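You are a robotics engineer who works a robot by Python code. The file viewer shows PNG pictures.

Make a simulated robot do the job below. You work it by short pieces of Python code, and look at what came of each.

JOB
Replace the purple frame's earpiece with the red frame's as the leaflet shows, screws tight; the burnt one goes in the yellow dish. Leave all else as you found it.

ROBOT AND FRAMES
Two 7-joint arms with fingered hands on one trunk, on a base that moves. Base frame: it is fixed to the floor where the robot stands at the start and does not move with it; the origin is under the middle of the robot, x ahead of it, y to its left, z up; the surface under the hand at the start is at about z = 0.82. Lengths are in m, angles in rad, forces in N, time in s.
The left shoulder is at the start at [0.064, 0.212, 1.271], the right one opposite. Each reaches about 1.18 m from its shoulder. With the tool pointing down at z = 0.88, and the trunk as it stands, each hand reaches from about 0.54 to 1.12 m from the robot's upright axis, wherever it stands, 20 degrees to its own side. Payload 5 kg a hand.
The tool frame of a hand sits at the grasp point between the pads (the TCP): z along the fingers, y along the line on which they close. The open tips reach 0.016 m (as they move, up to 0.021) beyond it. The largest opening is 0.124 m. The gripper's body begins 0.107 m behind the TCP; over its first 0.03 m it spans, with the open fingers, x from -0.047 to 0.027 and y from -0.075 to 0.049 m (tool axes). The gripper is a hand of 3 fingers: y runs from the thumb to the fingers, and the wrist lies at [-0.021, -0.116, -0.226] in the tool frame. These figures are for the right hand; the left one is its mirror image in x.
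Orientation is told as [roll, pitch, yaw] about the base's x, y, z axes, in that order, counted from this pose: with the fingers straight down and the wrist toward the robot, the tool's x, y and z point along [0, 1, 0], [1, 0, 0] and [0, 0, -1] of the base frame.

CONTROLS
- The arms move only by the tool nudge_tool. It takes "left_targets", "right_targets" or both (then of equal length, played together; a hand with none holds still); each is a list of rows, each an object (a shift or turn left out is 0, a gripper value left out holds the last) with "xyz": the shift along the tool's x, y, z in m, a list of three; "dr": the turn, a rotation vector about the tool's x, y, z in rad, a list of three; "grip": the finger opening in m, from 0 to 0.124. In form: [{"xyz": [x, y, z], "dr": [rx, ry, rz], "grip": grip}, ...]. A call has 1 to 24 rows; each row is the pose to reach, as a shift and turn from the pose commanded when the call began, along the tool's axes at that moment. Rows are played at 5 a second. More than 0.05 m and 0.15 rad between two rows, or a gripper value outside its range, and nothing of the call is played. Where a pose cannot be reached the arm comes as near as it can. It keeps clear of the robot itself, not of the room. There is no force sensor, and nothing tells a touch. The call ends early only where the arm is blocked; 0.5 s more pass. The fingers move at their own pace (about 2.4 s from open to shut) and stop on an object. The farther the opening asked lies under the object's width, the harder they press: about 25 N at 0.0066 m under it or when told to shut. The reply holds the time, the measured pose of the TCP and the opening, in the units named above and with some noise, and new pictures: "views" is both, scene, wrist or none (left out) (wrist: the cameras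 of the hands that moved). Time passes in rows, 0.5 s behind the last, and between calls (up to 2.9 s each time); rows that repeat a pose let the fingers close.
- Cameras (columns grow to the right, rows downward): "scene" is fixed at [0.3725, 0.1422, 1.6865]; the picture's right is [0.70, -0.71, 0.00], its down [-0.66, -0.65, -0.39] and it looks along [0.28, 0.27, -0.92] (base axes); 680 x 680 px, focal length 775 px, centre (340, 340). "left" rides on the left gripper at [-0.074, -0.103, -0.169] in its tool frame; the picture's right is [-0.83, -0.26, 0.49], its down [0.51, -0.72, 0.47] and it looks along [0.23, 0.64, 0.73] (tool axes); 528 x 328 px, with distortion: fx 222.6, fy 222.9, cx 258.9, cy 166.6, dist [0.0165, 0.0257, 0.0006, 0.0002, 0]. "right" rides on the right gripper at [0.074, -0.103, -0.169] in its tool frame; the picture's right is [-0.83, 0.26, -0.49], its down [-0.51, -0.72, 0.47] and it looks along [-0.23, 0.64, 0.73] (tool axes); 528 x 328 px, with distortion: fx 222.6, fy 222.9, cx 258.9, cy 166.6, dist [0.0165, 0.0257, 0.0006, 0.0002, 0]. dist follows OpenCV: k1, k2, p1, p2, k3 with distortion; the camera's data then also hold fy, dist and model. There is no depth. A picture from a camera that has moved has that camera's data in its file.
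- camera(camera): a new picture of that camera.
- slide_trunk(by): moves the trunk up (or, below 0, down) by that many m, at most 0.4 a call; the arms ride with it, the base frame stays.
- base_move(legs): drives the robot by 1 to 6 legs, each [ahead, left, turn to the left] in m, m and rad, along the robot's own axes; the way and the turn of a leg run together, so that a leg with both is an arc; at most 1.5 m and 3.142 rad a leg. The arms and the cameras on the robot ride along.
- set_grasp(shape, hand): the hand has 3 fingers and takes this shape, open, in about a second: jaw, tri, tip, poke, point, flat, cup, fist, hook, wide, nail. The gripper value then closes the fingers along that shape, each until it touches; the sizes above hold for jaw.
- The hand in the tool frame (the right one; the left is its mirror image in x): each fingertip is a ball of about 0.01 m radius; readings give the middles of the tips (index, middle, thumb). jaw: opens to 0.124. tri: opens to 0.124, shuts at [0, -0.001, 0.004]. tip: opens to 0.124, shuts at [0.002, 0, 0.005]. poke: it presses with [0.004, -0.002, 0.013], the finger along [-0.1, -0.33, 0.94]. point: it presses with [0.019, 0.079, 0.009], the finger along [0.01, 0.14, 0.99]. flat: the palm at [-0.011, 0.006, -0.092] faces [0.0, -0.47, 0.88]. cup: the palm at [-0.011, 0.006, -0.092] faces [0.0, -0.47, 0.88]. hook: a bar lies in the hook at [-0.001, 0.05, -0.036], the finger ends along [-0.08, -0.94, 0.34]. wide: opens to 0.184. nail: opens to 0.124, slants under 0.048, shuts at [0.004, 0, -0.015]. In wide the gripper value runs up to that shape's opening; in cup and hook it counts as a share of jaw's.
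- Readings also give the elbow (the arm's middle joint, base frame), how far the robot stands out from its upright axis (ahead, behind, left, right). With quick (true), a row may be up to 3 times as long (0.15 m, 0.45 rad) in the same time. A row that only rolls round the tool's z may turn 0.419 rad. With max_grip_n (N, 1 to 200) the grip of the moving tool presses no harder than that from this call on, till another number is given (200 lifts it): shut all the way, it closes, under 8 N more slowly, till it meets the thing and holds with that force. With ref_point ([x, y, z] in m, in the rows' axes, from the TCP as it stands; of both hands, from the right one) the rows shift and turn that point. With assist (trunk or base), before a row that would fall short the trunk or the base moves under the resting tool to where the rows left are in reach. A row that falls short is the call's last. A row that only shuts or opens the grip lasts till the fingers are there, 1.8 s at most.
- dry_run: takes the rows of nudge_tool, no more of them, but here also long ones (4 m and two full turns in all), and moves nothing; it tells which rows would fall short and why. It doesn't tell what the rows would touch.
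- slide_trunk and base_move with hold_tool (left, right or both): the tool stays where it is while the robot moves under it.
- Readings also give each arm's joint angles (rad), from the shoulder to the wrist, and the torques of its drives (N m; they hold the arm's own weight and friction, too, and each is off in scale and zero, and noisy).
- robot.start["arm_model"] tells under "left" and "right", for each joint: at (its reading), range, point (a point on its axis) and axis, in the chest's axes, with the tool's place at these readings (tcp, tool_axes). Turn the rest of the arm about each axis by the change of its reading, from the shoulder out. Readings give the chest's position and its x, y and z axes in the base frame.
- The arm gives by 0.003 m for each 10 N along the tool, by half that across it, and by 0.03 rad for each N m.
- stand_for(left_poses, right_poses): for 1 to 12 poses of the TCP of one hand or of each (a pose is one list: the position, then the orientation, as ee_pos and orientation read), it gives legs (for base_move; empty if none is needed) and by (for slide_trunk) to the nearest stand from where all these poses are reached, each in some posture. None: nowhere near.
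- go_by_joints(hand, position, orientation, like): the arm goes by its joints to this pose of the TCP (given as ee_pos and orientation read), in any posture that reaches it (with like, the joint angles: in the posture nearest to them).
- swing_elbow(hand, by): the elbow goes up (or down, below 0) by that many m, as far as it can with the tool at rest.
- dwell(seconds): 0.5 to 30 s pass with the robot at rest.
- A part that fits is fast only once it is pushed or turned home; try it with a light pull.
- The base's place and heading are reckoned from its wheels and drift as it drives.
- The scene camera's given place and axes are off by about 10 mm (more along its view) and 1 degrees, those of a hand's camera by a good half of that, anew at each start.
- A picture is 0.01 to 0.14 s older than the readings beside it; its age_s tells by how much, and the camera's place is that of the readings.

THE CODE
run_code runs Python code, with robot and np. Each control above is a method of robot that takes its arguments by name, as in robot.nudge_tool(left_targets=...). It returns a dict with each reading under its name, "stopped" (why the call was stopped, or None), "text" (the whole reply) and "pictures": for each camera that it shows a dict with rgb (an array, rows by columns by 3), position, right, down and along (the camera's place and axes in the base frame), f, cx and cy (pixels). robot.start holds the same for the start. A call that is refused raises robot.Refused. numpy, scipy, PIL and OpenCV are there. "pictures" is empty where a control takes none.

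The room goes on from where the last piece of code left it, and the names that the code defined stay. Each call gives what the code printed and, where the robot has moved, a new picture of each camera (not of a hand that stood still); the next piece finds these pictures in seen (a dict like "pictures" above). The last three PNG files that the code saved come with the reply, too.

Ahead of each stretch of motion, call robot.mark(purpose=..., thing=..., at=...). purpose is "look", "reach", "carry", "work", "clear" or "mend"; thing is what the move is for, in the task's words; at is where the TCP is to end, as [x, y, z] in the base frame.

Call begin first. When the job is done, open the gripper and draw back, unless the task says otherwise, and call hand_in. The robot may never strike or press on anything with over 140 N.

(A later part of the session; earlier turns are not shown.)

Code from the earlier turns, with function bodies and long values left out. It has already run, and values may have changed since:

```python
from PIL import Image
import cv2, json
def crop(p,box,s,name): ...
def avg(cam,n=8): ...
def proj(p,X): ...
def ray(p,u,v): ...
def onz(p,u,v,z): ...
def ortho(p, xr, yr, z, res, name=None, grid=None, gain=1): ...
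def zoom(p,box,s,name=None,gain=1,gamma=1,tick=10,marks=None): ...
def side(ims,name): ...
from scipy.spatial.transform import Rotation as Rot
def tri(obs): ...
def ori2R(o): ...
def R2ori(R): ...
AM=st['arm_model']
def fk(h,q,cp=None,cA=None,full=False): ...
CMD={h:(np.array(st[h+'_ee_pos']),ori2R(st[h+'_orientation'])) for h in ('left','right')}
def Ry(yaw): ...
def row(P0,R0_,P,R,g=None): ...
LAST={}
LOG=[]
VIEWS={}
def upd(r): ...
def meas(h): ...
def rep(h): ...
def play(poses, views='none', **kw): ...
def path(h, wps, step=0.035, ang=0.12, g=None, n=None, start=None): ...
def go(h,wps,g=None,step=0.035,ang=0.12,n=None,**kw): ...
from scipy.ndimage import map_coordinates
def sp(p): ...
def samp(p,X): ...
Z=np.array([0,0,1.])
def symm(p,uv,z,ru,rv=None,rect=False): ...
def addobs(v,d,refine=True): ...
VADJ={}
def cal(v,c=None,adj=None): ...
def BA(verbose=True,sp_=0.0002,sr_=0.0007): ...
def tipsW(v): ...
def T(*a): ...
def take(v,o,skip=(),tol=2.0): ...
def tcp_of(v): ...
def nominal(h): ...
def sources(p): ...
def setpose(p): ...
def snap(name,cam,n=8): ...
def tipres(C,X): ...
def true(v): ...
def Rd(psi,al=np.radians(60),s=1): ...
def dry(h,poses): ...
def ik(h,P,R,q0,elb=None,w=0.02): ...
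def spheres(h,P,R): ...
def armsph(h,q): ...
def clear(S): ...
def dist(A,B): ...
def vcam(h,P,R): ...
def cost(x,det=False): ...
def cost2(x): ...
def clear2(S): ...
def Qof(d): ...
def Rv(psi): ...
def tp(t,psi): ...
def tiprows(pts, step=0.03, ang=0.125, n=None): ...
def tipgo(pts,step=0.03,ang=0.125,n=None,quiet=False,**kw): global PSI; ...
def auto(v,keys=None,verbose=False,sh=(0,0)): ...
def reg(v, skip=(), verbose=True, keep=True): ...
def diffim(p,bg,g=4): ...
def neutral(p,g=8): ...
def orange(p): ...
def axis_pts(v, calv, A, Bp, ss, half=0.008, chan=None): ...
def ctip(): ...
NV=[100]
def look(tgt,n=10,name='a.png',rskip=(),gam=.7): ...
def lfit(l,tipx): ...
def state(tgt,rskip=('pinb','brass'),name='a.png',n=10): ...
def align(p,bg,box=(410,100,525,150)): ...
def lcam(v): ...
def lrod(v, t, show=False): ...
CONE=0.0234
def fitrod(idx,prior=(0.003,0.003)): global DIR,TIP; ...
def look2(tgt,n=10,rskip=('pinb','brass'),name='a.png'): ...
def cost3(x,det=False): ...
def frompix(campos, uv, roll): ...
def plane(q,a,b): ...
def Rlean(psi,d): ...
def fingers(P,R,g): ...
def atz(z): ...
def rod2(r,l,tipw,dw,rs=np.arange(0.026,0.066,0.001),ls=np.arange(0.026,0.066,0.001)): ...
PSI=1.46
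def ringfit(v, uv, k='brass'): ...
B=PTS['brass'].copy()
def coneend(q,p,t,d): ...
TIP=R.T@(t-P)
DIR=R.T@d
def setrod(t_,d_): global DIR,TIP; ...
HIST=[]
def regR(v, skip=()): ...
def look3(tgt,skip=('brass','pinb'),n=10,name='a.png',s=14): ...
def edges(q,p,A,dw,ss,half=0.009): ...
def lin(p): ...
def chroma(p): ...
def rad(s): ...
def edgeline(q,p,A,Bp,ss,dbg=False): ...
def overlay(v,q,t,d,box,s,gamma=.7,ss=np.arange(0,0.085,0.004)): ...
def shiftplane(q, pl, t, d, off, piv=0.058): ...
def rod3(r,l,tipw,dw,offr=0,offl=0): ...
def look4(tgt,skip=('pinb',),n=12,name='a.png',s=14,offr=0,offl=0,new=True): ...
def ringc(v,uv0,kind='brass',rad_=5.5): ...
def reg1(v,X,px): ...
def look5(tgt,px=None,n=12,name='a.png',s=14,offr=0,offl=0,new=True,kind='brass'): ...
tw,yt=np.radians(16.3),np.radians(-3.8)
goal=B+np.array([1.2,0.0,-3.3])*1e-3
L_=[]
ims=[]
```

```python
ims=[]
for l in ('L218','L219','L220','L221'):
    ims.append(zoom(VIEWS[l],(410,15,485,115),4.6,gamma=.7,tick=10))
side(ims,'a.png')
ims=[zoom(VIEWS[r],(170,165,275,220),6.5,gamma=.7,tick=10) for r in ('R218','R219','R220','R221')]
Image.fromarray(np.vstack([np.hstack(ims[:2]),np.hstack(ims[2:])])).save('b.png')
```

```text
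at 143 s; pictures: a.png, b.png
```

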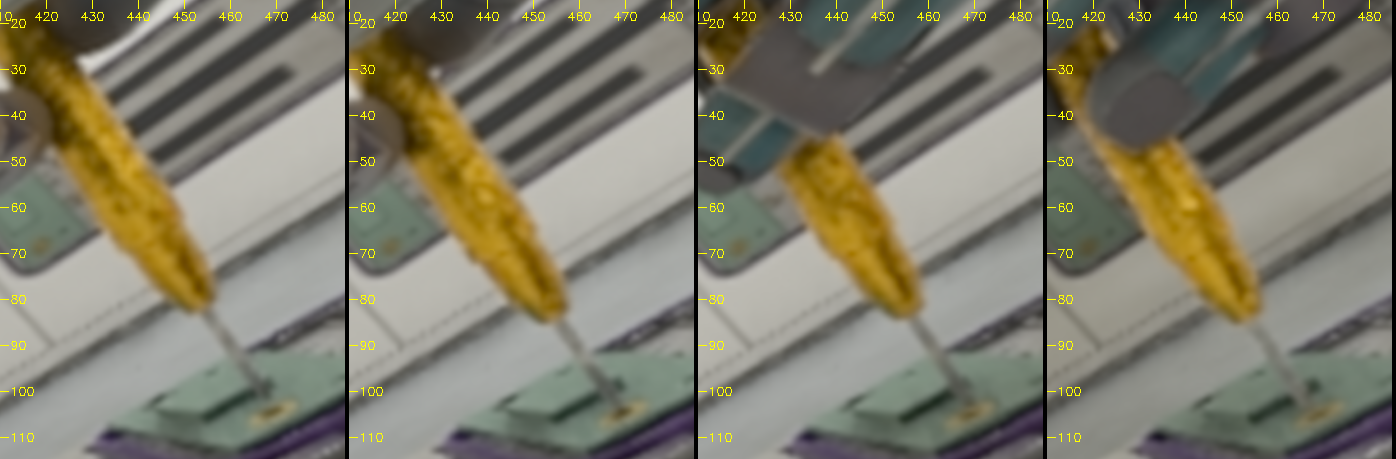

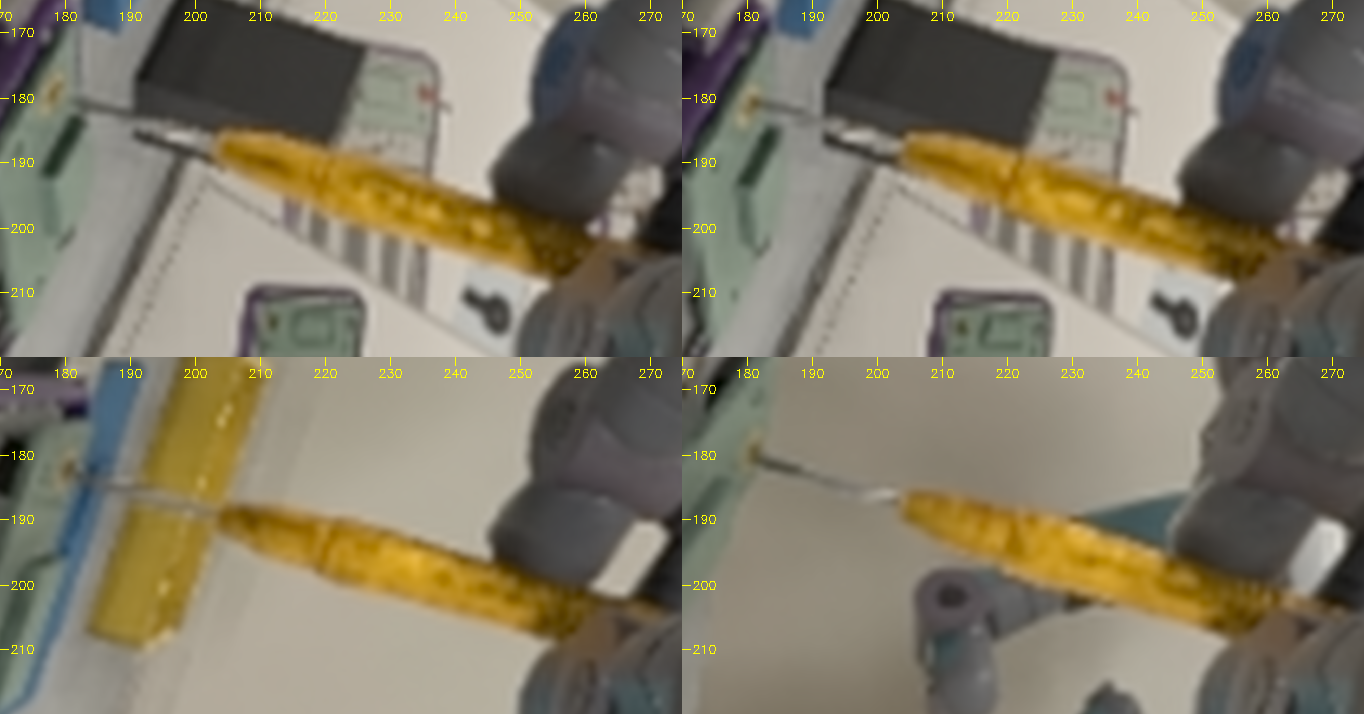

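```python
def lmeas(l,t,dbg=False):
    # left view: lateral place of handle (s 26..50 mm) and shaft, and height of the cone's end, in the upright plane through t
    q,bg=lcam(l); p=VIEWS[l]; n=np.cross(Z,t-q['position']); n/=np.linalg.norm(n)
    o=orange(p); tt=np.linspace(-0.009,0.009,181)
    def prof(im,s,c=0): uv=proj(q,t+s*Z+np.outer(tt+c,n)); return map_coordinates(im,[uv[:,1],uv[:,0]],order=3,mode='nearest')
    H=[]
    for s in np.arange(0.027,0.051,0.001):
        val=prof(o,s); lo=max(val[:8].mean(),val[-8:].mean()); hi=np.percentile(val,80); w=np.clip((val-lo)/(hi-lo+1e-9),0.25,0.6)-0.25; H.append((s,(w*tt).sum()/w.sum()))
    H=np.array(H); c=np.polyfit(H[:,0],H[:,1],1)
    D=diffim(p,bg,1)['fl']-128; Y=-D.mean(2); G=-(D[...,1]-0.5*(D[...,0]+D[...,2])); S=[]
    for s in np.arange(0.004,0.020,0.001):
        c0=np.polyval(c,s); val=prof(Y,s,c0); m=np.abs(tt)<0.0028; val=val-np.median(val[(np.abs(tt)>0.0028)&(np.abs(tt)<0.005)]); w=np.clip(val/val[m].max(),0.25,0.7)[m]-0.25; S.append((s,c0+(w*tt[m]).sum()/w.sum(),val[m].max()))
    S=np.array(S); s=np.arange(0.012,0.036,0.0001)
    val=np.mean([map_coordinates(o,proj(q,t+np.outer(s,Z)+np.outer(np.polyval(c,s)+x,n)).T[::-1],order=3) for x in np.linspace(-0.001,0.001,5)],0)
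    h=0.5*(val[:40].mean()+val[-40:].mean()); se=s[0]+0.0001*(np.clip((val[-40:].mean()-val)/(val[-40:].mean()-val[:40].mean()),0.2,0.8)-0.2).sum()/0.6
    if dbg: print(np.round(H[::3,1]*1e3,2),np.round(S[:,1]*1e3,2),np.round(S[:,2]))
    return n,H,S,se
for l in ('L216','L217','L218','L219','L220','L221'):
    n,H,S,se=lmeas(l,B,True); print(l,'cone %.2f'%(se*1e3))
print(n)
```

```text
[-0.86 -0.88 -0.7  -0.58 -0.51 -0.47 -0.41 -0.38] [ 0.76  0.85  0.73  0.39 -1.07 -1.1  -1.02 -1.06 -1.11 -0.94 -0.85 -0.95 -0.96 -0.93 -0.91 -0.89] [ 2.  3.  4.  4. 24. 24. 27. 30. 29. 29. 27. 34. 30. 30. 40. 45.]
L216 cone 26.67
[-1.69 -1.67 -1.56 -1.48 -1.39 -1.33 -1.28 -1.22] [-1.59 -2.24  0.15 -1.4  -1.94 -1.88 -1.78 -2.15 -2.54 -2.47 -2.16 -1.86 -1.82 -1.8  -1.7  -1.63] [ 5. -0. 10. 16. 35. 37. 32. 30. 28. 14. 18. 56. 55. 46. 41. 38.]
L217 cone 26.32
[-0.14 -0.1   0.03  0.11  0.16  0.24  0.25  0.31] [-0.65  2.13  1.92  0.04 -0.34 -0.27 -0.19 -0.28 -0.88 -1.49 -0.39 -0.32 -0.31 -0.33 -0.34 -0.34] [17.  0.  3.  9. 33. 32. 29. 26. 15. 13. 18. 38. 50. 54. 49. 39.]
L218 cone 25.52
[0.22 0.31 0.41 0.51 0.55 0.64 0.62 0.76] [-0.33  2.37  2.19  0.   -0.03  0.06  0.11  0.21 -0.69 -2.37  0.56  0.17  0.07  0.06  0.09  0.1 ] [-0.  2.  4. 21. 43. 43. 40. 28.  8. 16. 13. 36. 49. 46. 44. 45.]
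L219 cone 23.51
[-0.88 -0.93 -0.81 -0.77 -0.77 -0.78 -0.75 -0.76] [-3.55 -1.04  1.43  0.14 -0.73 -0.78 -0.72 -0.81 -1.35 -1.43 -0.82 -0.8  -0.79 -0.79 -0.77 -0.75] [ 1. -1.  6.  9. 34. 34. 32. 27. 26. 25. 18. 34. 46. 51. 55. 51.]
L220 cone 23.70
[0.63 0.64 0.74 0.79 0.78 0.81 0.85 0.87] [ 2.77  2.77  3.1   2.99  1.77  0.79  0.79  0.99 -2.23 -0.56  1.11  0.77  0.64  0.58  0.57  0.65] [ 5.  7.  0.  3.  3. 11. 15.  7.  4.  8. 16. 28. 30. 27. 24. 25.]
L221 cone 23.71
[ 0.4646  0.8855 -0.    ]
at 143 s; pictures: none, as the robot has not moved
```

```python
for l in [v for v in VIEWS if v.startswith('L') and v[1:].isdigit() and int(v[1:])>=7]:
    try:
        n,H,S,se=lmeas(l,B); good=S[:,2]>0.6*S[:,2].max()
        print(l,'t',VIEWS[l].get('log',{}).get('t') if isinstance(VIEWS[l].get('log'),dict) else '', 'shaft %.2f handle %.2f..%.2f cone %.2f'%(np.median(S[good,1])*1e3,H[:4,1].mean()*1e3,H[-4:,1].mean()*1e3,se*1e3))
    except Exception as e: print(l,'-')
```

```text
L7 t 75.7 shaft 0.07 handle -0.93..-1.11 cone 27.84
L8 t 75.7 shaft -1.94 handle -1.06..1.20 cone 28.24
L9 t 80.2 shaft -2.81 handle 0.47..1.30 cone 28.33
L10 t 85.0 shaft 0.09 handle 0.68..0.64 cone 32.10
L101 t 86.1 shaft 0.25 handle 0.44..0.94 cone 26.49
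L102 t 86.8 shaft 0.47 handle 0.61..1.14 cone 26.23
L103 t 87.9 shaft -0.52 handle -0.12..0.39 cone 24.19
L104 t 88.5 shaft -0.29 handle 0.10..0.82 cone 24.14
L105 t 92.0 shaft 2.03 handle 1.88..2.05 cone 22.90
L106 t 92.9 shaft 2.51 handle 2.34..2.36 cone 28.21
L107 t 96.3 shaft -1.11 handle -0.06..0.67 cone 28.25
L108 t 97.4 shaft -0.52 handle -0.65..-0.50 cone 25.95
L109 t 97.9 shaft -0.33 handle -0.29..-0.12 cone 25.13
L110 t 98.9 shaft 0.87 handle 0.84..0.92 cone 23.85
L111 t 99.9 shaft 0.73 handle 0.52..0.44 cone 23.68
L112 t 102.8 shaft 0.63 handle 0.73..0.95 cone 24.08
L113 t 107.8 shaft 2.61 handle 2.31..1.98 cone 22.62
L114 t 108.7 shaft 2.77 handle 2.73..2.58 cone 30.09
L115 t 111.0 shaft -3.15 handle -0.84..2.59 cone 27.71
L116 t 113.3 shaft -3.10 handle -0.50..0.33 cone 28.37
L117 t 115.2 shaft -2.30 handle -0.77..1.96 cone 28.66
L118 t 118.4 shaft -2.65 handle -0.81..1.82 cone 28.47
L121 t 122.9 shaft 0.16 handle -1.34..1.07 cone 28.05
L123 t 130.2 shaft -2.81 handle -0.73..2.65 cone 27.43
L124 t 133.8 shaft -2.79 handle -1.33..0.59 cone 27.85
L215 t 135.7 shaft -0.92 handle -0.84..-0.35 cone 26.66
L216 t 135.7 shaft -0.95 handle -0.86..-0.37 cone 26.67
L217 t 136.4 shaft -1.82 handle -1.68..-1.24 cone 26.32
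L218 t 136.9 shaft -0.33 handle -0.10..0.32 cone 25.52
L219 t 137.6 shaft 0.08 handle 0.27..0.77 cone 23.51
L220 t 140.3 shaft -0.78 handle -0.89..-0.77 cone 23.70
L221 t 143.0 shaft 0.64 handle 0.64..0.88 cone 23.71
at 143 s; pictures: none, as the robot has not moved
```

```python
def rod4(r,l,tipw,dw,offr=0):
    qr=cal(r); ql=lcam(l)[0]; ss=np.arange(0.026,0.064,0.001)
    for it in range(2):
        p1=shiftplane(qr,edgeline(qr,VIEWS[r],tipw,tipw-dw,ss),tipw,dw,offr)
        t0=np.array([tipw[0],tipw[1],tipw[2]]); n,H,S,se=lmeas(l,t0); good=(S[:,2]>0.6*S[:,2].max())&(np.abs(S[:,1]-np.median(S[-5:,1]))<0.0006)
        A=np.vstack([H,S[good,:2]]); w=np.r_[np.ones(len(H)),1.5*np.ones(good.sum())]; c=np.polyfit(A[:,0],A[:,1],1,w=w)
        X0=t0+c[1]*n; X1=t0+0.05*Z+np.polyval(c,0.05)*n; nn=np.cross(X0-ql['position'],X1-ql['position']); nn/=np.linalg.norm(nn); p2=(nn,nn@ql['position'])
        d=np.cross(p1[0],p2[0]); d/=np.linalg.norm(d); d*=np.sign(d@dw)
        tipw=np.linalg.solve(np.array([p1[0],p2[0],Z]),[p1[1],p2[1],tipw[2]]); dw=d
    n,H,S,se=lmeas(l,tipw-0.023*np.array([dw[0],dw[1],0])); tipw=tipw+(se-CONE)*(-dw)
    return tipw,dw
CONE=0.0229
def look6(tgt,px=None,n=12,name='a.png',s=14,offr=0,new=True,kind='brass',dz=0.0002):
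    if new:
        NV[0]+=1; snap('R%d'%(NV[0]+100),'right',n); snap('L%d'%(NV[0]+100),'left',n)
    r='R%d'%(NV[0]+100); l='L%d'%(NV[0]+100); VADJ[r]=np.zeros(6); P0,R0=true(r); u0=proj(cal(r),tgt)
    if px is None: px=ringc(r,u0+[1,-0.5],kind,4.5)
    reg1(r,tgt+[0,0,dz],px)
    P,R=true(r); t,d=rod4(r,l,P+R@TIP,R@DIR,offr); ql=lcam(l)[0]; ce=coneend(cal(r),VIEWS[r],t,d)
    dt=R.T@d; tt=R.T@(t-P); HIST.append((LAST['t'],r,l,tt,dt,t-tgt))
    print(r,'t',LAST['t'],'psi %.2f'%(PSI),'px',np.round(px,1),'dpx',np.round(px-u0,2),'TIP-TARGET',np.round((t-tgt)*1e3,2),'right cone %+.2f'%((ce-CONE)*1e3),'\n  in tool',np.round(tt*1e3,1),'twist %.1f ytilt %.1f'%(np.degrees(np.arcsin(dt[2])),np.degrees(np.arcsin(dt[1]))),'grip z %.1f'%((tt-dt*tt[0]/dt[0])[2]*1e3),'lean',np.round(d[:2],3),'arm err(read)',np.round((P0+R0@TIP-ctip())*1e3,2),'cmd-tgt',np.round((ctip()-tgt)*1e3,2))
    X=np.array([t,t-0.008*d,t-0.016*d,tgt]); ur=proj(cal(r),X); ul=proj(ql,X); a=ur[-1].round(); b=ul[-1].round()
    side([zoom(VIEWS[r],(a[0]-12,a[1]-18,a[0]+34,a[1]+22),s,gamma=.7,marks=ur,tick=5),zoom(VIEWS[l],(b[0]-26,b[1]-30,b[0]+14,b[1]+10),s,gamma=.7,marks=ul,tick=5)],name)
    return t,d,tt,dt
t,d,tt,dt=look6(B,px=np.array([180.8,179.9]),new=False)
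c0=ctip(); up=B+np.array([0.6,0.3,4.0])*1e-3; hov=B+np.array([0.2,0.4,2.0])*1e-3
robot.mark(purpose='work',thing='brass screw',at=[float(x) for x in tp(hov,1.3)[0]])
rows=[(c0+[0,0,0.004],3.2),(up,3.17)]+[(up+(hov-up)*max(0,(i-10)/4),3.17-(3.17-1.3)*(0.75*i/14+0.25*(3*(i/14)**2-2*(i/14)**3))) for i in range(1,15)]
print(np.round(np.diff([x[1] for x in rows]),3))
```

```text
R221 t 143.0 psi 3.20 px [180.8 179.9] dpx [-0.39  0.59] TIP-TARGET [ 1.19 -0.05  0.76] right cone -0.20 
  in tool [81.1 -7.1 24.9] twist 14.6 ytilt -5.3 grip z 3.6 lean [ 0.031 -0.025] arm err(read) [-0.02  0.68  2.81] cmd-tgt [ 1.2  0.  -3.3]
[-0.03  -0.107 -0.119 -0.129 -0.138 -0.144 -0.148 -0.15  -0.15  -0.148 -0.144 -0.138 -0.129 -0.119 -0.107]
at 143 s; pictures: a.png
```

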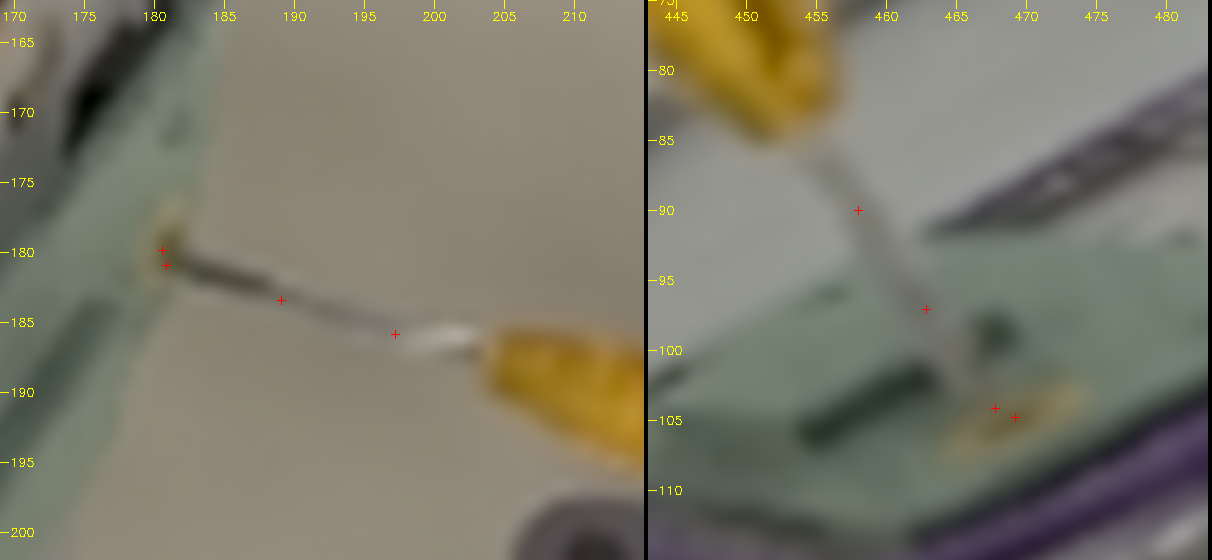

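```python
def swing(p1,up,hov,lift=0.004,amax=0.14):
    global PSI
    c0=ctip(); p0=PSI; pa=p0+0.03*np.sign(p1-p0); N=int(np.ceil(abs(p1-pa)*1.125/amax))
    rows=[(c0+[0,0,lift],p0),(up,pa)]+[(up+(hov-up)*max(0,(i-N+4)/4),pa+(p1-pa)*(0.75*i/N+0.25*(3*(i/N)**2-2*(i/N)**3))) for i in range(1,N+1)]
    r=play({'right':[tp(*x) for x in rows]}); PSI=p1; rep('right'); return r
r=swing(1.3,up,hov)
t,d,tt,dt=look6(B,offr=0.7)
side([zoom(VIEWS[v],(458,92,480,112),14,gamma=.7,tick=5) for v in ('L216','L217','L218','L%d'%(NV[0]+100))],'b.png')
```

```text
right t 147.9 pos [0.5328 0.297  0.9299] ori [-1.285, -0.066, 1.346] err mm [0.2 2.3 0.2] rot mrad [-0.  1. -4.] gap 0.0 elbow [0.4718, -0.1848, 1.0199] 
   q [1.464, 0.014, -1.81, 1.988, -0.394, -1.585, 0.22] tau [30.19, -8.13, 16.53, 6.79, -1.51, 0.36, 0.32] stopped None
Traceback (most recent call last):
  File "code95", line 8, in <module>
    t,d,tt,dt=look6(B,offr=0.7)
              ~~~~~^^^^^^^^^^^^
  File "code94", line 20, in look6
    P,R=true(r); t,d=rod4(r,l,P+R@TIP,R@DIR,offr); ql=lcam(l)[0]; ce=coneend(cal(r),VIEWS[r],t,d)
                     ~~~~^^^^^^^^^^^^^^^^^^^^^^^^
  File "code94", line 5, in rod4
    p1=shiftplane(qr,edgeline(qr,VIEWS[r],tipw,tipw-dw,ss),tipw,dw,offr)
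                     ~~~~~~~~^^^^^^^^^^^^^^^^^^^^^^^^^^^^^
  File "code79", line 10, in edgeline
    ok=w.sum(1)>2; c=np.polyfit(ss[ok],(w*tt).sum(1)[ok]/w.sum(1)[ok],1); ss=ss[ok]
                     ~~~~~~~~~~^^^^^^^^^^^^^^^^^^^^^^^^^^^^^^^^^^^^^^^^^
TypeError: expected non-empty vector for x
at 148 s; pictures: scene, right
```

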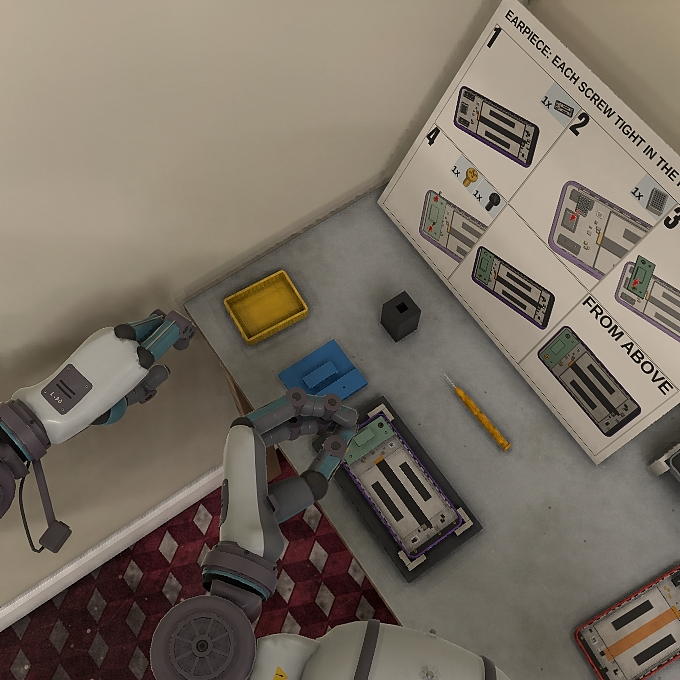

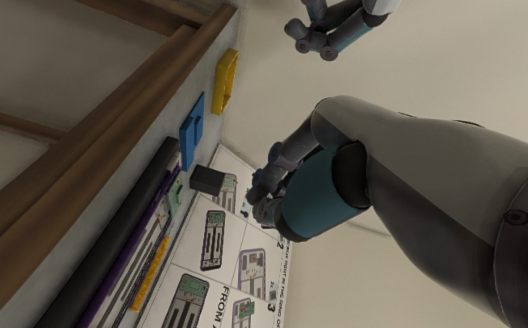

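```python
snap('S222','scene',12)
print(LAST['text'])
side([zoom(VIEWS['L222'],(200,120,400,328),3.4,gamma=.7,tick=20),zoom(VIEWS['R220'],(220,40,340,165),5.6,gamma=.7,tick=20)],'a.png')
side([zoom(VIEWS['S222'],(420,350,540,470),6,gamma=.8,tick=20),zoom(VIEWS['S222'],(210,370,380,540),4.2,gamma=.8,tick=20)],'b.png')
side([zoom(VIEWS['R221'],(190,160,290,265),6.5,gamma=.7,tick=20),zoom(VIEWS['R222'],(230,0,400,170),4,gamma=.7,tick=20)],'c.png')
```

```text
t: 147.9
left_ee_pos: [0.4719, 0.4987, 0.8766]
left_orientation: [0.103, -0.749, -0.048]
left_finger_gap: 0.0296
left_shape: nail
left_fingertips: [[-0.0037, 0.0247, -0.0146], [0.0128, -0.0035, -0.0569], [-0.0033, -0.0251, -0.0166]]
left_joint angles: [-0.286, 0.396, 0.602, 2.255, 1.045, -0.351, -0.457]
left_joint torques: [-4.6, 15.27, 9.1, 14.8, 0.24, 1.81, 0.0]
left_elbow: [-0.1961, 0.4167, 0.9231]
right_ee_pos: [0.5328, 0.297, 0.9299]
right_orientation: [-1.285, -0.066, 1.346]
right_finger_gap: 0.0
right_shape: tri
right_fingertips: [[0.0116, 0.006, 0.0035], [-0.0132, 0.0014, 0.0016], [0.0007, -0.0053, 0.0007]]
right_joint angles: [1.464, 0.014, -1.81, 1.988, -0.394, -1.585, 0.22]
right_joint torques: [30.19, -8.13, 16.53, 6.79, -1.51, 0.36, 0.32]
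right_elbow: [0.4718, -0.1848, 1.0199]
right joints allow a turn about the tool's z of: [2.094, -2.269]
trunk travel left (down, up): [-0.463, 0.101]
robot x, y, heading: [0.0013, 0.0012, 0.0]
stands out: [0.568, 0.281, 0.589, 0.284]
chest position: [0.0464, -0.0006, 1.279]
chest axes: [[0.911, 0.0, -0.4125], [0.0, 1.0, 0.0], [0.4125, 0.0, 0.911]]
at 148 s; pictures: a.png, b.png, c.png
```

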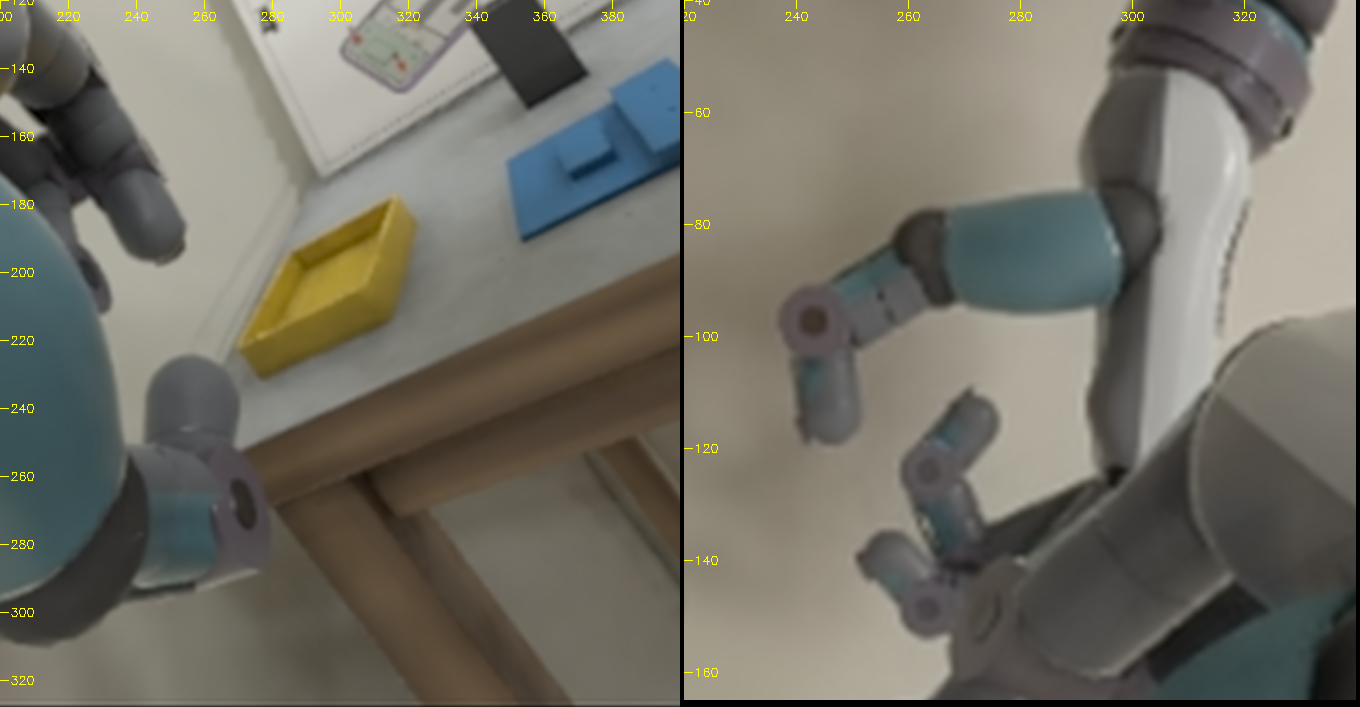

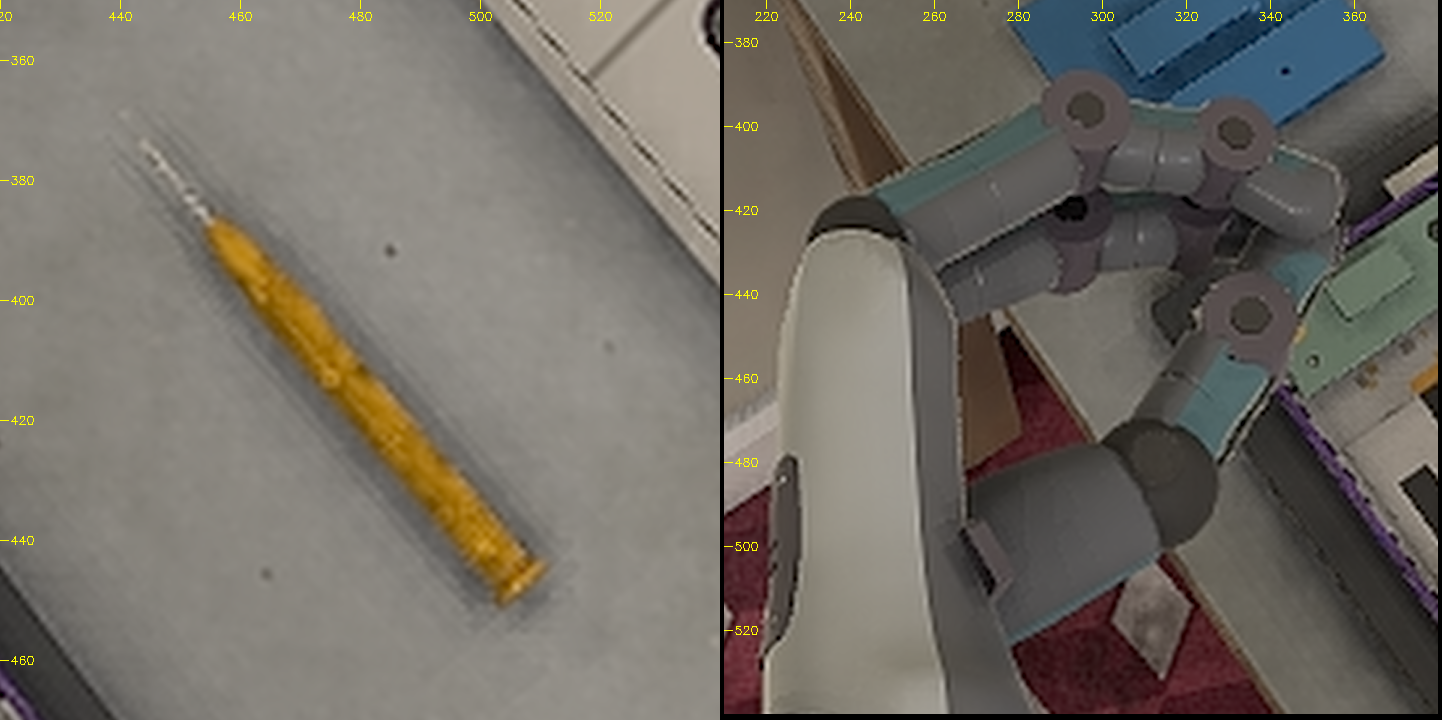

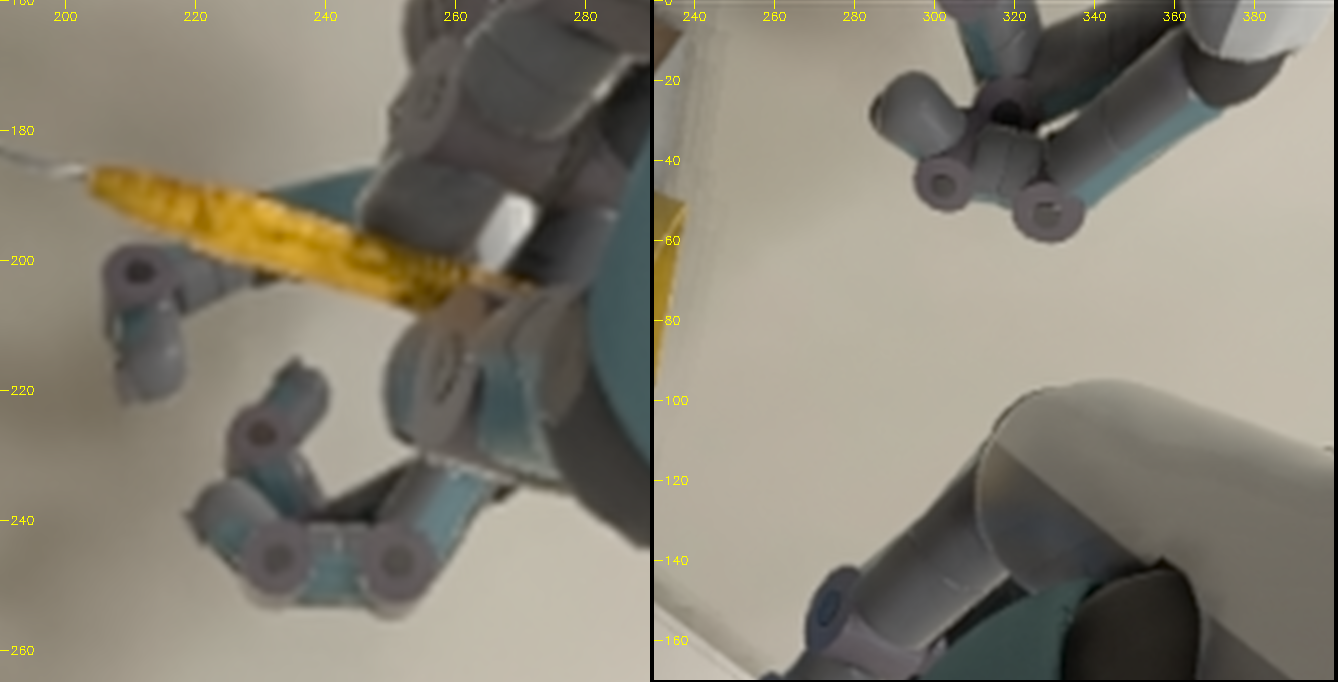

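```python
qs=cal('S222'); o=orange(VIEWS['S222']); vv,uu=np.mgrid[370:465,440:520]; w=np.clip(o[370:465,440:520],0.3,0.6)-0.3
m=np.array([(w*uu).sum(),(w*vv).sum()])/w.sum(); Xc=np.stack([uu-m[0],vv-m[1]],-1).reshape(-1,2); C=(Xc*w.reshape(-1,1)).T@Xc; e=np.linalg.eigh(C)[1][:,1]; e*=np.sign(e[1])
s_=Xc@e; ok=w.ravel()>0.15; print(m,e,s_[ok].min(),s_[ok].max())
a_=onz(qs,*(m+e*s_[ok].min()),0.8245); b_=onz(qs,*(m+e*s_[ok].max()),0.826); print(a_,b_,np.linalg.norm(a_-b_),np.arctan2(*(a_-b_)[1::-1]))
```

```text
[482.257  418.6864] [0.6511 0.759 ] -41.1456923342777 38.57488268434472
[0.6799 0.2553 0.8245] [0.6659 0.1657 0.826 ] 0.09072379184316486 1.4165204388334165
at 148 s; pictures: none, as the robot has not moved
```

```python
Pl,Rl=VIEWS['L221']['tcp']; tl=np.array(VIEWS['L221']['tips']); print(Pl,tl)
def ontool(v,u_,v_,x=-0.0035):
    q=cal(v); dr=Rl.T@ray(q,u_,v_); o=Rl.T@(q['position']-Pl); return o+dr*(x-o[0])/dr[0]
ims=[]
for v,box in (('R220',(230,85,285,160)),('R221',(200,190,255,265))):
    q=cal(v); print(v,Rl.T@(q['position']-Pl)); ims.append(zoom(VIEWS[v],box,12,gamma=.7,tick=5,marks=proj(q,tipsW('L221'))))
side(ims,'a.png')
side([zoom(VIEWS['L222'],(225,160,285,265),8,gamma=.7,tick=5,marks=proj(cal('L222'),tipsW('L222'))),zoom(VIEWS['R222'],(275,5,325,60),14,gamma=.7,tick=5,marks=proj(cal('R222'),tipsW('L222')))],'b.png')
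```

```text
[0.4724 0.4983 0.8765] [[-0.0037  0.0247 -0.0146]
 [ 0.0128 -0.0035 -0.0569]
 [-0.0033 -0.0251 -0.0166]]
R220 [-0.4121  0.0193 -0.0474]
R221 [-0.3845  0.1666  0.0918]
at 148 s; pictures: a.png, b.png
```

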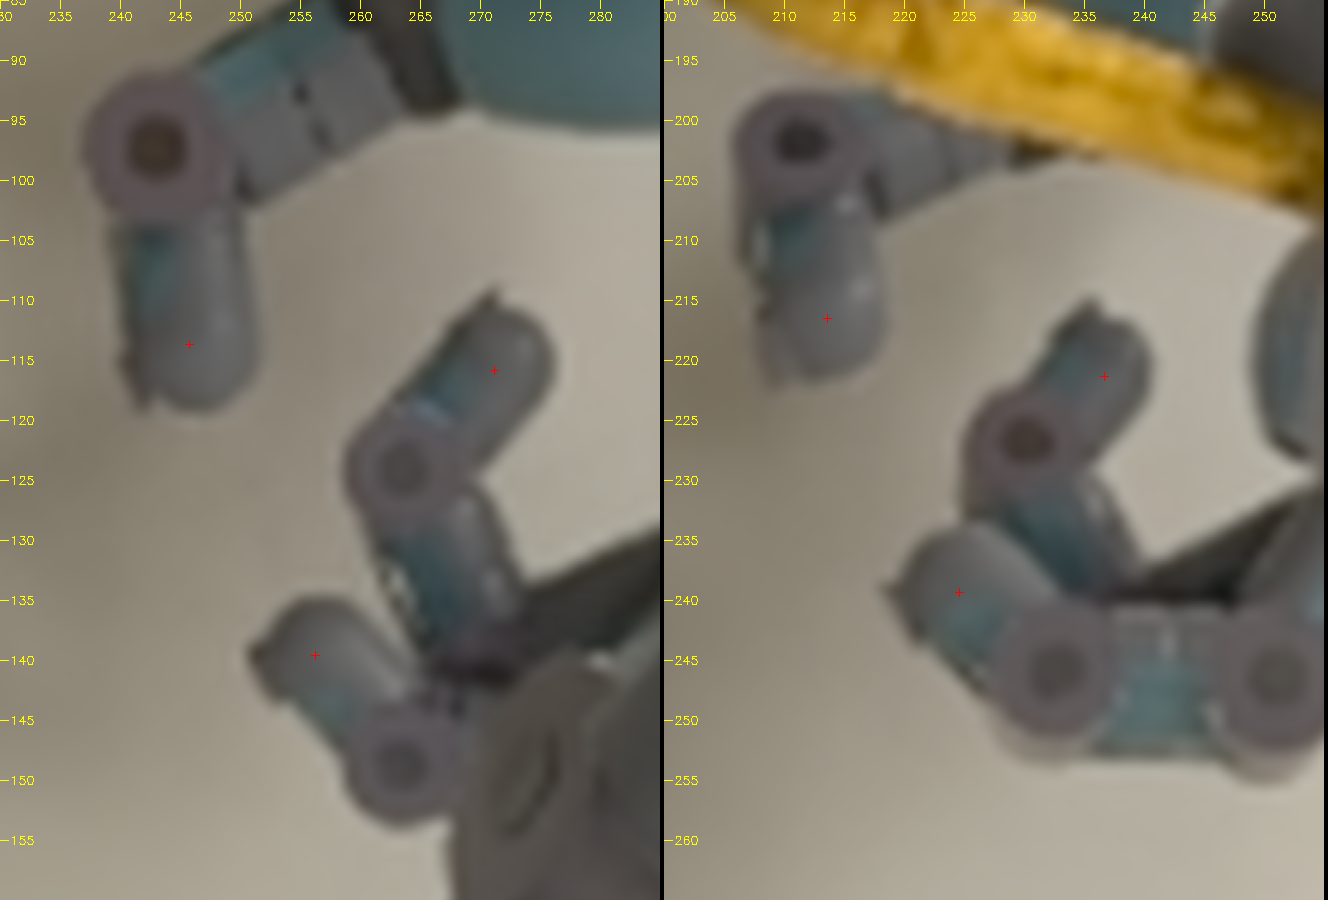

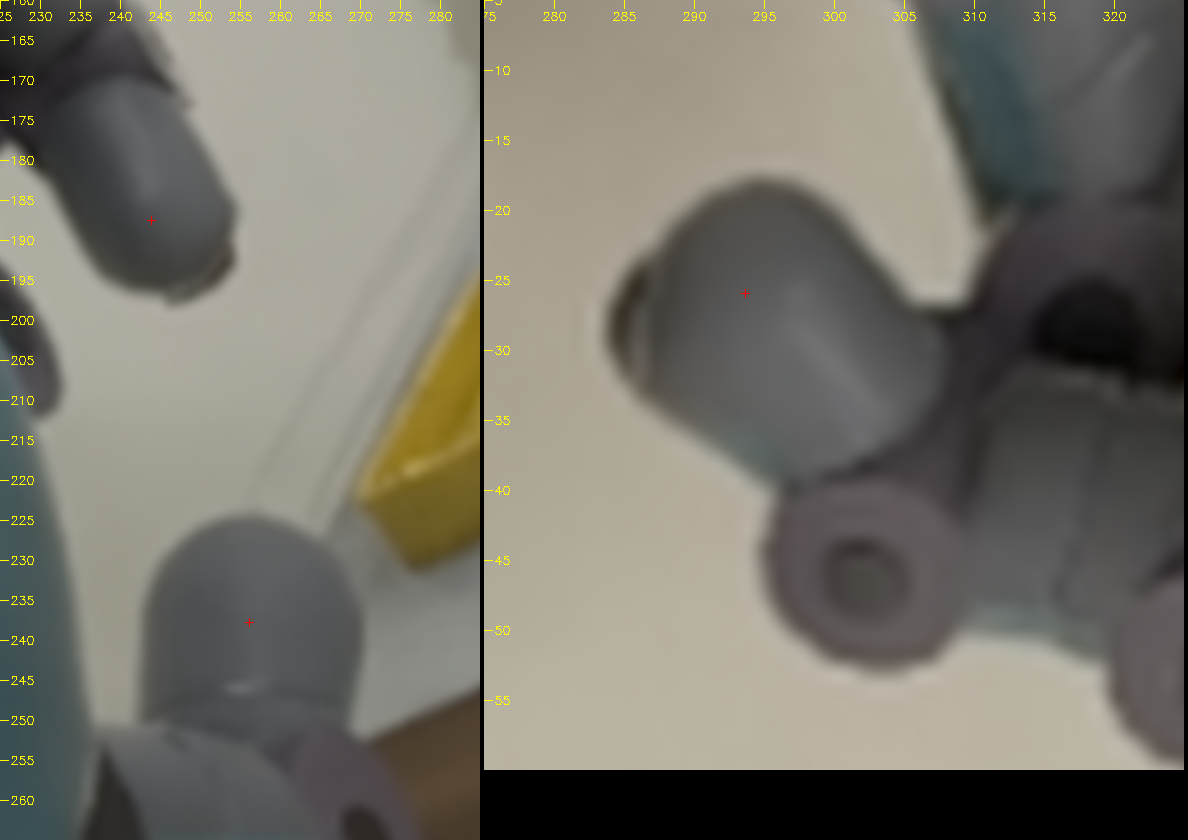

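```python
for nm,v,u_,v_,x in [('th ball','R220',245.8,113.7,-0.0035),('th nail','R220',241.7,119.3,-0.0035),('th nail back','R220',240.0,113.5,-0.0035),('th end','R220',246.8,119.2,-0.0035),('th hub','R220',243,97.3,-0.016),('th side','R220',251.3,112.5,-0.0035),
  ('ix ball','R220',256.3,139.6,-0.0035),('ix nail','R220',250.6,139.3,-0.0035),('ix nail back','R220',252.6,143.3,-0.0035),('ix hub','R220',263.6,148.5,-0.014),('ix side','R220',257,134.6,-0.0035),
  ('mid ball','R220',271.2,115.8,0.0128),('mid nail','R220',271.2,109.2,0.0128),('mid hub','R220',263.7,124,0.003),
  ('th nail','R221',209,222.5,-0.0035),('ix nail','R221',218.2,239,-0.0035),('ix hub','R221',232.5,245.8,-0.014),('ix pip','R221',251.2,246.5,-0.014)]:
    print(nm,v,np.round(ontool(v,u_,v_,x)*1e3,1))
print(np.round(Rl.T@(T(('L222',(251.0,195.5)),('R222',(284,28.8)),('R220',(250.6,139.3)),('R221',(218.2,239)))[0]-Pl)*1e3,1) if False else '')
for u_,v_ in ((245.8,198),(254.3,192.5)): 
    q=cal('L222'); dr=Rl.T@ray(q,u_,v_); o=Rl.T@(q['position']-Pl); print(np.round((o+dr*(-0.004-o[2])/dr[2])*1e3,1))
```

```text
th ball R220 [ -3.5 -25.  -16.6]
th nail R220 [ -3.5 -19.2  -5.7]
th nail back R220 [ -3.5 -29.7  -7.2]
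th end R220 [ -3.5 -15.5 -14.2]
th hub R220 [-16.  -50.5 -24.8]
th side R220 [ -3.5 -22.8 -26.5]
ix ball R220 [ -3.5  24.8 -14.6]
ix nail R220 [-3.5 20.  -5.3]
ix nail back R220 [-3.5 28.1 -5.6]
ix hub R220 [-14.   44.4 -20.8]
ix side R220 [ -3.5  17.1 -19.5]
mid ball R220 [ 12.8  -3.5 -56.9]
mid nail R220 [ 12.8 -14.4 -61.7]
mid hub R220 [  3.    4.7 -38.3]
th nail R221 [ -3.5 -17.4  -3.9]
ix nail R221 [-3.5 18.9 -5. ]
ix hub R221 [-14.   45.  -18.4]
ix pip R221 [-14.   61.2 -46.3]

[ 2.1 20.4 -4. ]
[-7.8 20.9 -4. ]
at 148 s; pictures: none, as the robot has not moved
```

```python
DA=np.array([np.cos(1.4165),np.sin(1.4165),0]); TOP=b_.copy(); GP=TOP+0.020*DA; GP[2]=0.8255
Rg=Ry(1.4165-np.pi/2); Pg=GP-Rg@np.array([0.0037,0,0]); Pg[2]=0.8158
Pc,Rc=CMD['right']; Rm=Rot.from_rotvec(0.5*Rot.from_matrix(Rg@Rc.T).as_rotvec()).as_matrix()@Rc
wps=[(np.array([0.60,0.235,0.925]),Rm),(Pg+[0,0,0.03],Rg)]
rows=path('right',wps,0.035,0.13,0.024); q=np.array(LAST['right_joint angles']); SL=armsph('left',np.array(LAST['left_joint angles']))
for P,R,g in rows+[(Pg,Rg,0)]:
    q,e=ik('right',P,R,q); S=armsph('right',q); print(np.round(P,3),np.round(q,2),'%.3f'%e,clear2(S),'%.3f'%dist(S,SL))
print(dry('right',[(P,R) for P,R,g in rows]+[(Pg,Rg)])); print(np.array(AM['right']['range']))
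```

```text
[0.538 0.29  0.93 ] [ 1.45  0.02 -1.79  1.98 -0.39 -1.6   0.25] 0.000 [0.198 0.091 0.234 0.129] 0.096
[0.543 0.285 0.93 ] [ 1.43  0.02 -1.75  1.98 -0.39 -1.62  0.28] 0.000 [0.201 0.09  0.227 0.125] 0.101
[0.55  0.279 0.929] [ 1.4   0.02 -1.71  1.97 -0.38 -1.65  0.32] 0.000 [0.205 0.089 0.219 0.12 ] 0.107
[0.557 0.272 0.929] [ 1.38  0.02 -1.67  1.96 -0.37 -1.67  0.37] 0.000 [0.21  0.08  0.21  0.116] 0.114
[0.565 0.265 0.929] [ 1.35  0.02 -1.62  1.95 -0.36 -1.7   0.41] 0.000 [0.215 0.072 0.2   0.113] 0.110
[0.573 0.258 0.928] [ 1.32  0.02 -1.56  1.94 -0.34 -1.72  0.46] 0.000 [0.222 0.063 0.189 0.11 ] 0.109
[0.582 0.25  0.927] [ 1.3   0.02 -1.51  1.93 -0.33 -1.75  0.51] 0.000 [0.229 0.054 0.178 0.108] 0.112
[0.591 0.243 0.926] [ 1.27  0.02 -1.45  1.92 -0.31 -1.77  0.56] 0.000 [0.237 0.046 0.167 0.108] 0.119
[0.6   0.235 0.925] [ 1.24  0.01 -1.38  1.9  -0.29 -1.79  0.61] 0.000 [0.247 0.038 0.156 0.108] 0.129
[0.609 0.228 0.922] [ 1.21  0.01 -1.32  1.89 -0.27 -1.81  0.66] 0.000 [0.255 0.03  0.143 0.109] 0.130
[0.618 0.22  0.916] [ 1.19  0.   -1.26  1.87 -0.25 -1.82  0.71] 0.000 [0.255 0.022 0.13  0.11 ] 0.135
[0.627 0.213 0.908] [ 1.16 -0.   -1.2   1.85 -0.23 -1.82  0.76] 0.000 [0.252 0.014 0.116 0.111] 0.143
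[0.635 0.207 0.897] [ 1.13 -0.01 -1.14  1.82 -0.21 -1.82  0.82] 0.000 [0.251 0.008 0.102 0.112] 0.154
[0.643 0.201 0.886] [ 1.1  -0.01 -1.09  1.8  -0.19 -1.82  0.86] 0.000 [0.251 0.003 0.088 0.115] 0.163
[0.651 0.195 0.875] [ 1.07 -0.02 -1.04  1.78 -0.17 -1.81  0.91] 0.000 [ 0.253 -0.001  0.072  0.119] 0.172
[0.657 0.19  0.864] [ 1.05 -0.02 -0.99  1.76 -0.15 -1.8   0.95] 0.000 [ 0.255 -0.003  0.057  0.125] 0.183
[0.663 0.185 0.854] [ 1.03 -0.03 -0.95  1.74 -0.13 -1.79  0.99] 0.000 [ 0.258 -0.003  0.043  0.131] 0.193
[0.668 0.182 0.846] [ 1.02 -0.03 -0.91  1.72 -0.12 -1.78  1.02] 0.000 [ 0.262 -0.003  0.032  0.135] 0.204
[0.668 0.182 0.816] [ 0.99 -0.02 -0.93  1.69 -0.13 -1.73  1.03] 0.000 [ 0.262 -0.02   0.019  0.123] 0.198
every row is in reach
[[-1.1519  2.9671]
 [-0.4014  2.5656]
 [-2.5656  2.5656]
 [ 0.0349  2.5133]
 [-2.8623  2.8623]
 [-2.0071  2.0071]
 [-3.002   3.002 ]]
at 148 s; pictures: scene
```

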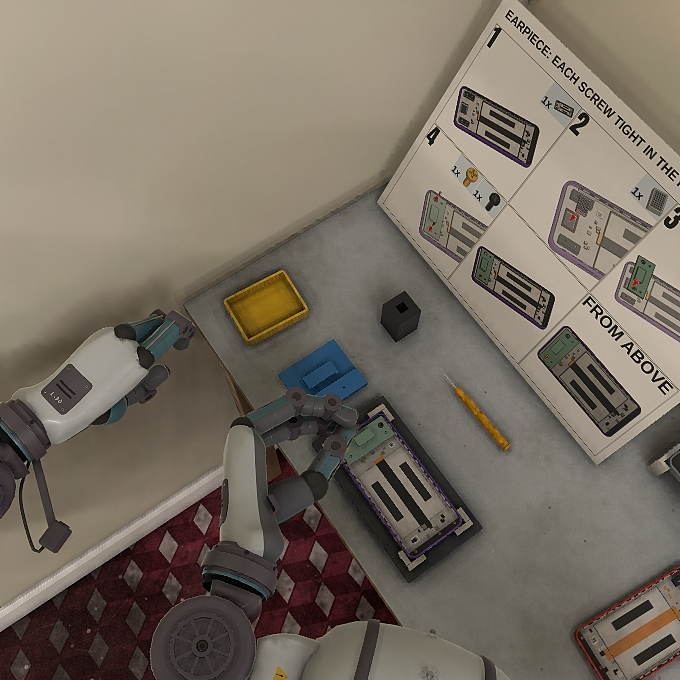

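```python
print(LOG[-1].keys())
last=None
for e in LOG:
    if 'right_elbow' in e and (last is None or np.linalg.norm(np.array(e['right_elbow'])-last)>0.03):
        last=np.array(e['right_elbow']); print(e['t'],e['right_ee_pos'],e['right_orientation'],e['right_elbow'],e['right_joint angles'])
print(np.round(fk('right',q,full=True)[2],3))
```

```text
dict_keys(['stopped', 't', 'left_ee_pos', 'left_orientation', 'left_finger_gap', 'left_shape', 'left_fingertips', 'left_joint angles', 'left_joint torques', 'left_elbow', 'right_ee_pos', 'right_orientation', 'right_finger_gap', 'right_shape', 'right_fingertips', 'right_joint angles', 'right_joint torques', 'right_elbow', "right joints allow a turn about the tool's z of", 'trunk travel left (down, up)', 'robot x, y, heading', 'stands out', 'chest position', 'chest axes'])
0.0 [0.6511, 0.0466, 1.0115] [0.0, 0.0, -0.001] [0.4113, -0.2852, 0.9498] [1.192, 0.206, -0.768, 2.079, 0.257, -2.011, 0.873]
2.6 [0.65, 0.21, 0.9905] [-0.002, 0.0, 0.445] [0.4789, -0.256, 1.034] [1.447, 0.161, -1.11, 1.864, 0.562, -1.639, 0.871]
4.7 [0.7021, 0.3611, 0.9725] [0.0, 0.004, 1.199] [0.5114, -0.1521, 1.1071] [1.62, -0.052, -1.215, 1.321, 1.07, -1.175, 0.049]
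51.2 [0.6476, 0.3685, 0.9125] [-1.04, 0.0, 1.4] [0.489, -0.1533, 1.0565] [1.536, -0.044, -1.637, 1.686, -0.017, -1.234, 0.171]
80.2 [0.6884, 0.3476, 0.9642] [0.016, 0.183, 1.307] [0.5341, -0.1435, 1.198] [1.845, -0.07, -1.487, 1.223, 1.419, -1.141, -0.024]
85.0 [0.5273, 0.3047, 0.9335] [0.009, 0.183, -0.999] [0.5187, -0.0862, 1.1918] [1.829, -0.188, -1.621, 1.573, 1.218, -1.979, 2.733]
92.0 [0.5233, 0.2879, 0.9247] [0.015, 0.18, 0.601] [0.5413, -0.2089, 1.2086] [1.88, 0.07, -1.689, 1.852, 0.981, -1.314, 1.276]
96.3 [0.5303, 0.3043, 0.9285] [0.015, 0.181, -0.997] [0.5217, -0.0908, 1.1799] [1.817, -0.187, -1.62, 1.574, 1.197, -1.981, 2.73]
102.8 [0.5219, 0.2969, 0.9233] [0.046, 0.2, -0.196] [0.5346, -0.1564, 1.1921] [1.836, -0.044, -1.66, 1.789, 0.981, -1.693, 2.042]
107.8 [0.5368, 0.2834, 0.9221] [0.048, 0.2, 1.71] [0.5383, -0.2231, 1.2069] [1.869, 0.098, -1.656, 1.649, 1.552, -1.049, -0.161]
111.0 [0.6872, 0.3462, 0.9638] [0.055, 0.205, 1.205] [0.5374, -0.1412, 1.2368] [1.936, -0.072, -1.628, 1.213, 1.543, -1.059, 0.103]
113.3 [0.6875, 0.3427, 0.9076] [0.055, 0.205, 1.206] [0.5337, -0.1387, 1.196] [1.845, -0.073, -1.621, 1.189, 1.463, -1.035, 0.086]
118.4 [0.7063, 0.3684, 0.9258] [-1.125, 0.19, 1.428] [0.5034, -0.1355, 1.0946] [1.616, -0.08, -1.639, 1.552, 0.115, -1.192, -0.037]
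133.8 [0.6328, 0.3366, 0.9358] [-1.303, -0.044, 1.494] [0.4862, -0.2021, 1.0439] [1.51, 0.054, -1.71, 1.82, -0.323, -1.218, 0.162]
135.7 [0.5345, 0.2965, 0.9319] [-1.25, -0.041, 1.331] [0.4598, -0.1854, 1.0019] [1.41, 0.021, -1.744, 1.991, -0.377, -1.576, 0.143]
140.3 [0.5311, 0.2927, 0.9281] [-1.289, -0.069, 2.303] [0.4879, -0.3644, 1.1046] [1.644, 0.401, -1.836, 2.028, -0.503, -0.305, 0.309]
143.0 [0.5342, 0.2925, 0.9264] [-1.285, -0.064, -3.028] [0.4962, -0.3011, 1.0889] [1.606, 0.258, -1.6, 1.447, -0.489, 1.114, 0.127]
147.9 [0.5328, 0.297, 0.9299] [-1.285, -0.066, 1.346] [0.4718, -0.1848, 1.0199] [1.464, 0.014, -1.81, 1.988, -0.394, -1.585, 0.22]
[[ 0.064 -0.129  1.272]
 [ 0.064 -0.213  1.272]
 [ 0.141 -0.21   1.151]
 [ 0.338 -0.175  0.88 ]
 [ 0.421 -0.059  0.912]
 [ 0.551  0.179  1.041]
 [ 0.583  0.173  0.997]]
at 148 s; pictures: none, as the robot has not moved
```

```python
robot.mark(purpose='mend',thing='screwdriver',at=[float(x) for x in Pg])
r=upd(robot.set_grasp(shape='nail',hand='right'))
r=play({'right':rows[:12]}); rep('right')
if LAST['right_elbow'][2]>0.99 and not r['stopped']:
    r=play({'right':rows[12:]}); rep('right')
    snap('R223','right',10); snap('S223','scene',6); snap('L223','left',6)
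    print(LAST['right_fingertips'])
    X=np.array([TOP,GP,TOP+0.0901*DA,TOP+0.113*DA]); X[:,2]=[0.826,0.8255,0.8245,0.824]
    Image.fromarray(zoom(VIEWS['R223'],(120,130,380,328),5,gamma=.7,tick=20,marks=proj(cal('R223'),X))).save('a.png')
```

```text
right t 151.9 pos [0.6278 0.216  0.9062] ori [-0.351, -0.236, 0.267] err mm [ 1.1  2.6 -1.4] rot mrad [ 1. -1. -1.] gap 0.0256 elbow [0.3892, -0.1779, 0.9231] 
   q [1.154, -0.005, -1.194, 1.845, -0.23, -1.826, 0.759] tau [31.33, -11.37, 11.68, 10.76, -1.21, 1.32, 0.34] stopped None
at 152 s; pictures: scene, right
```

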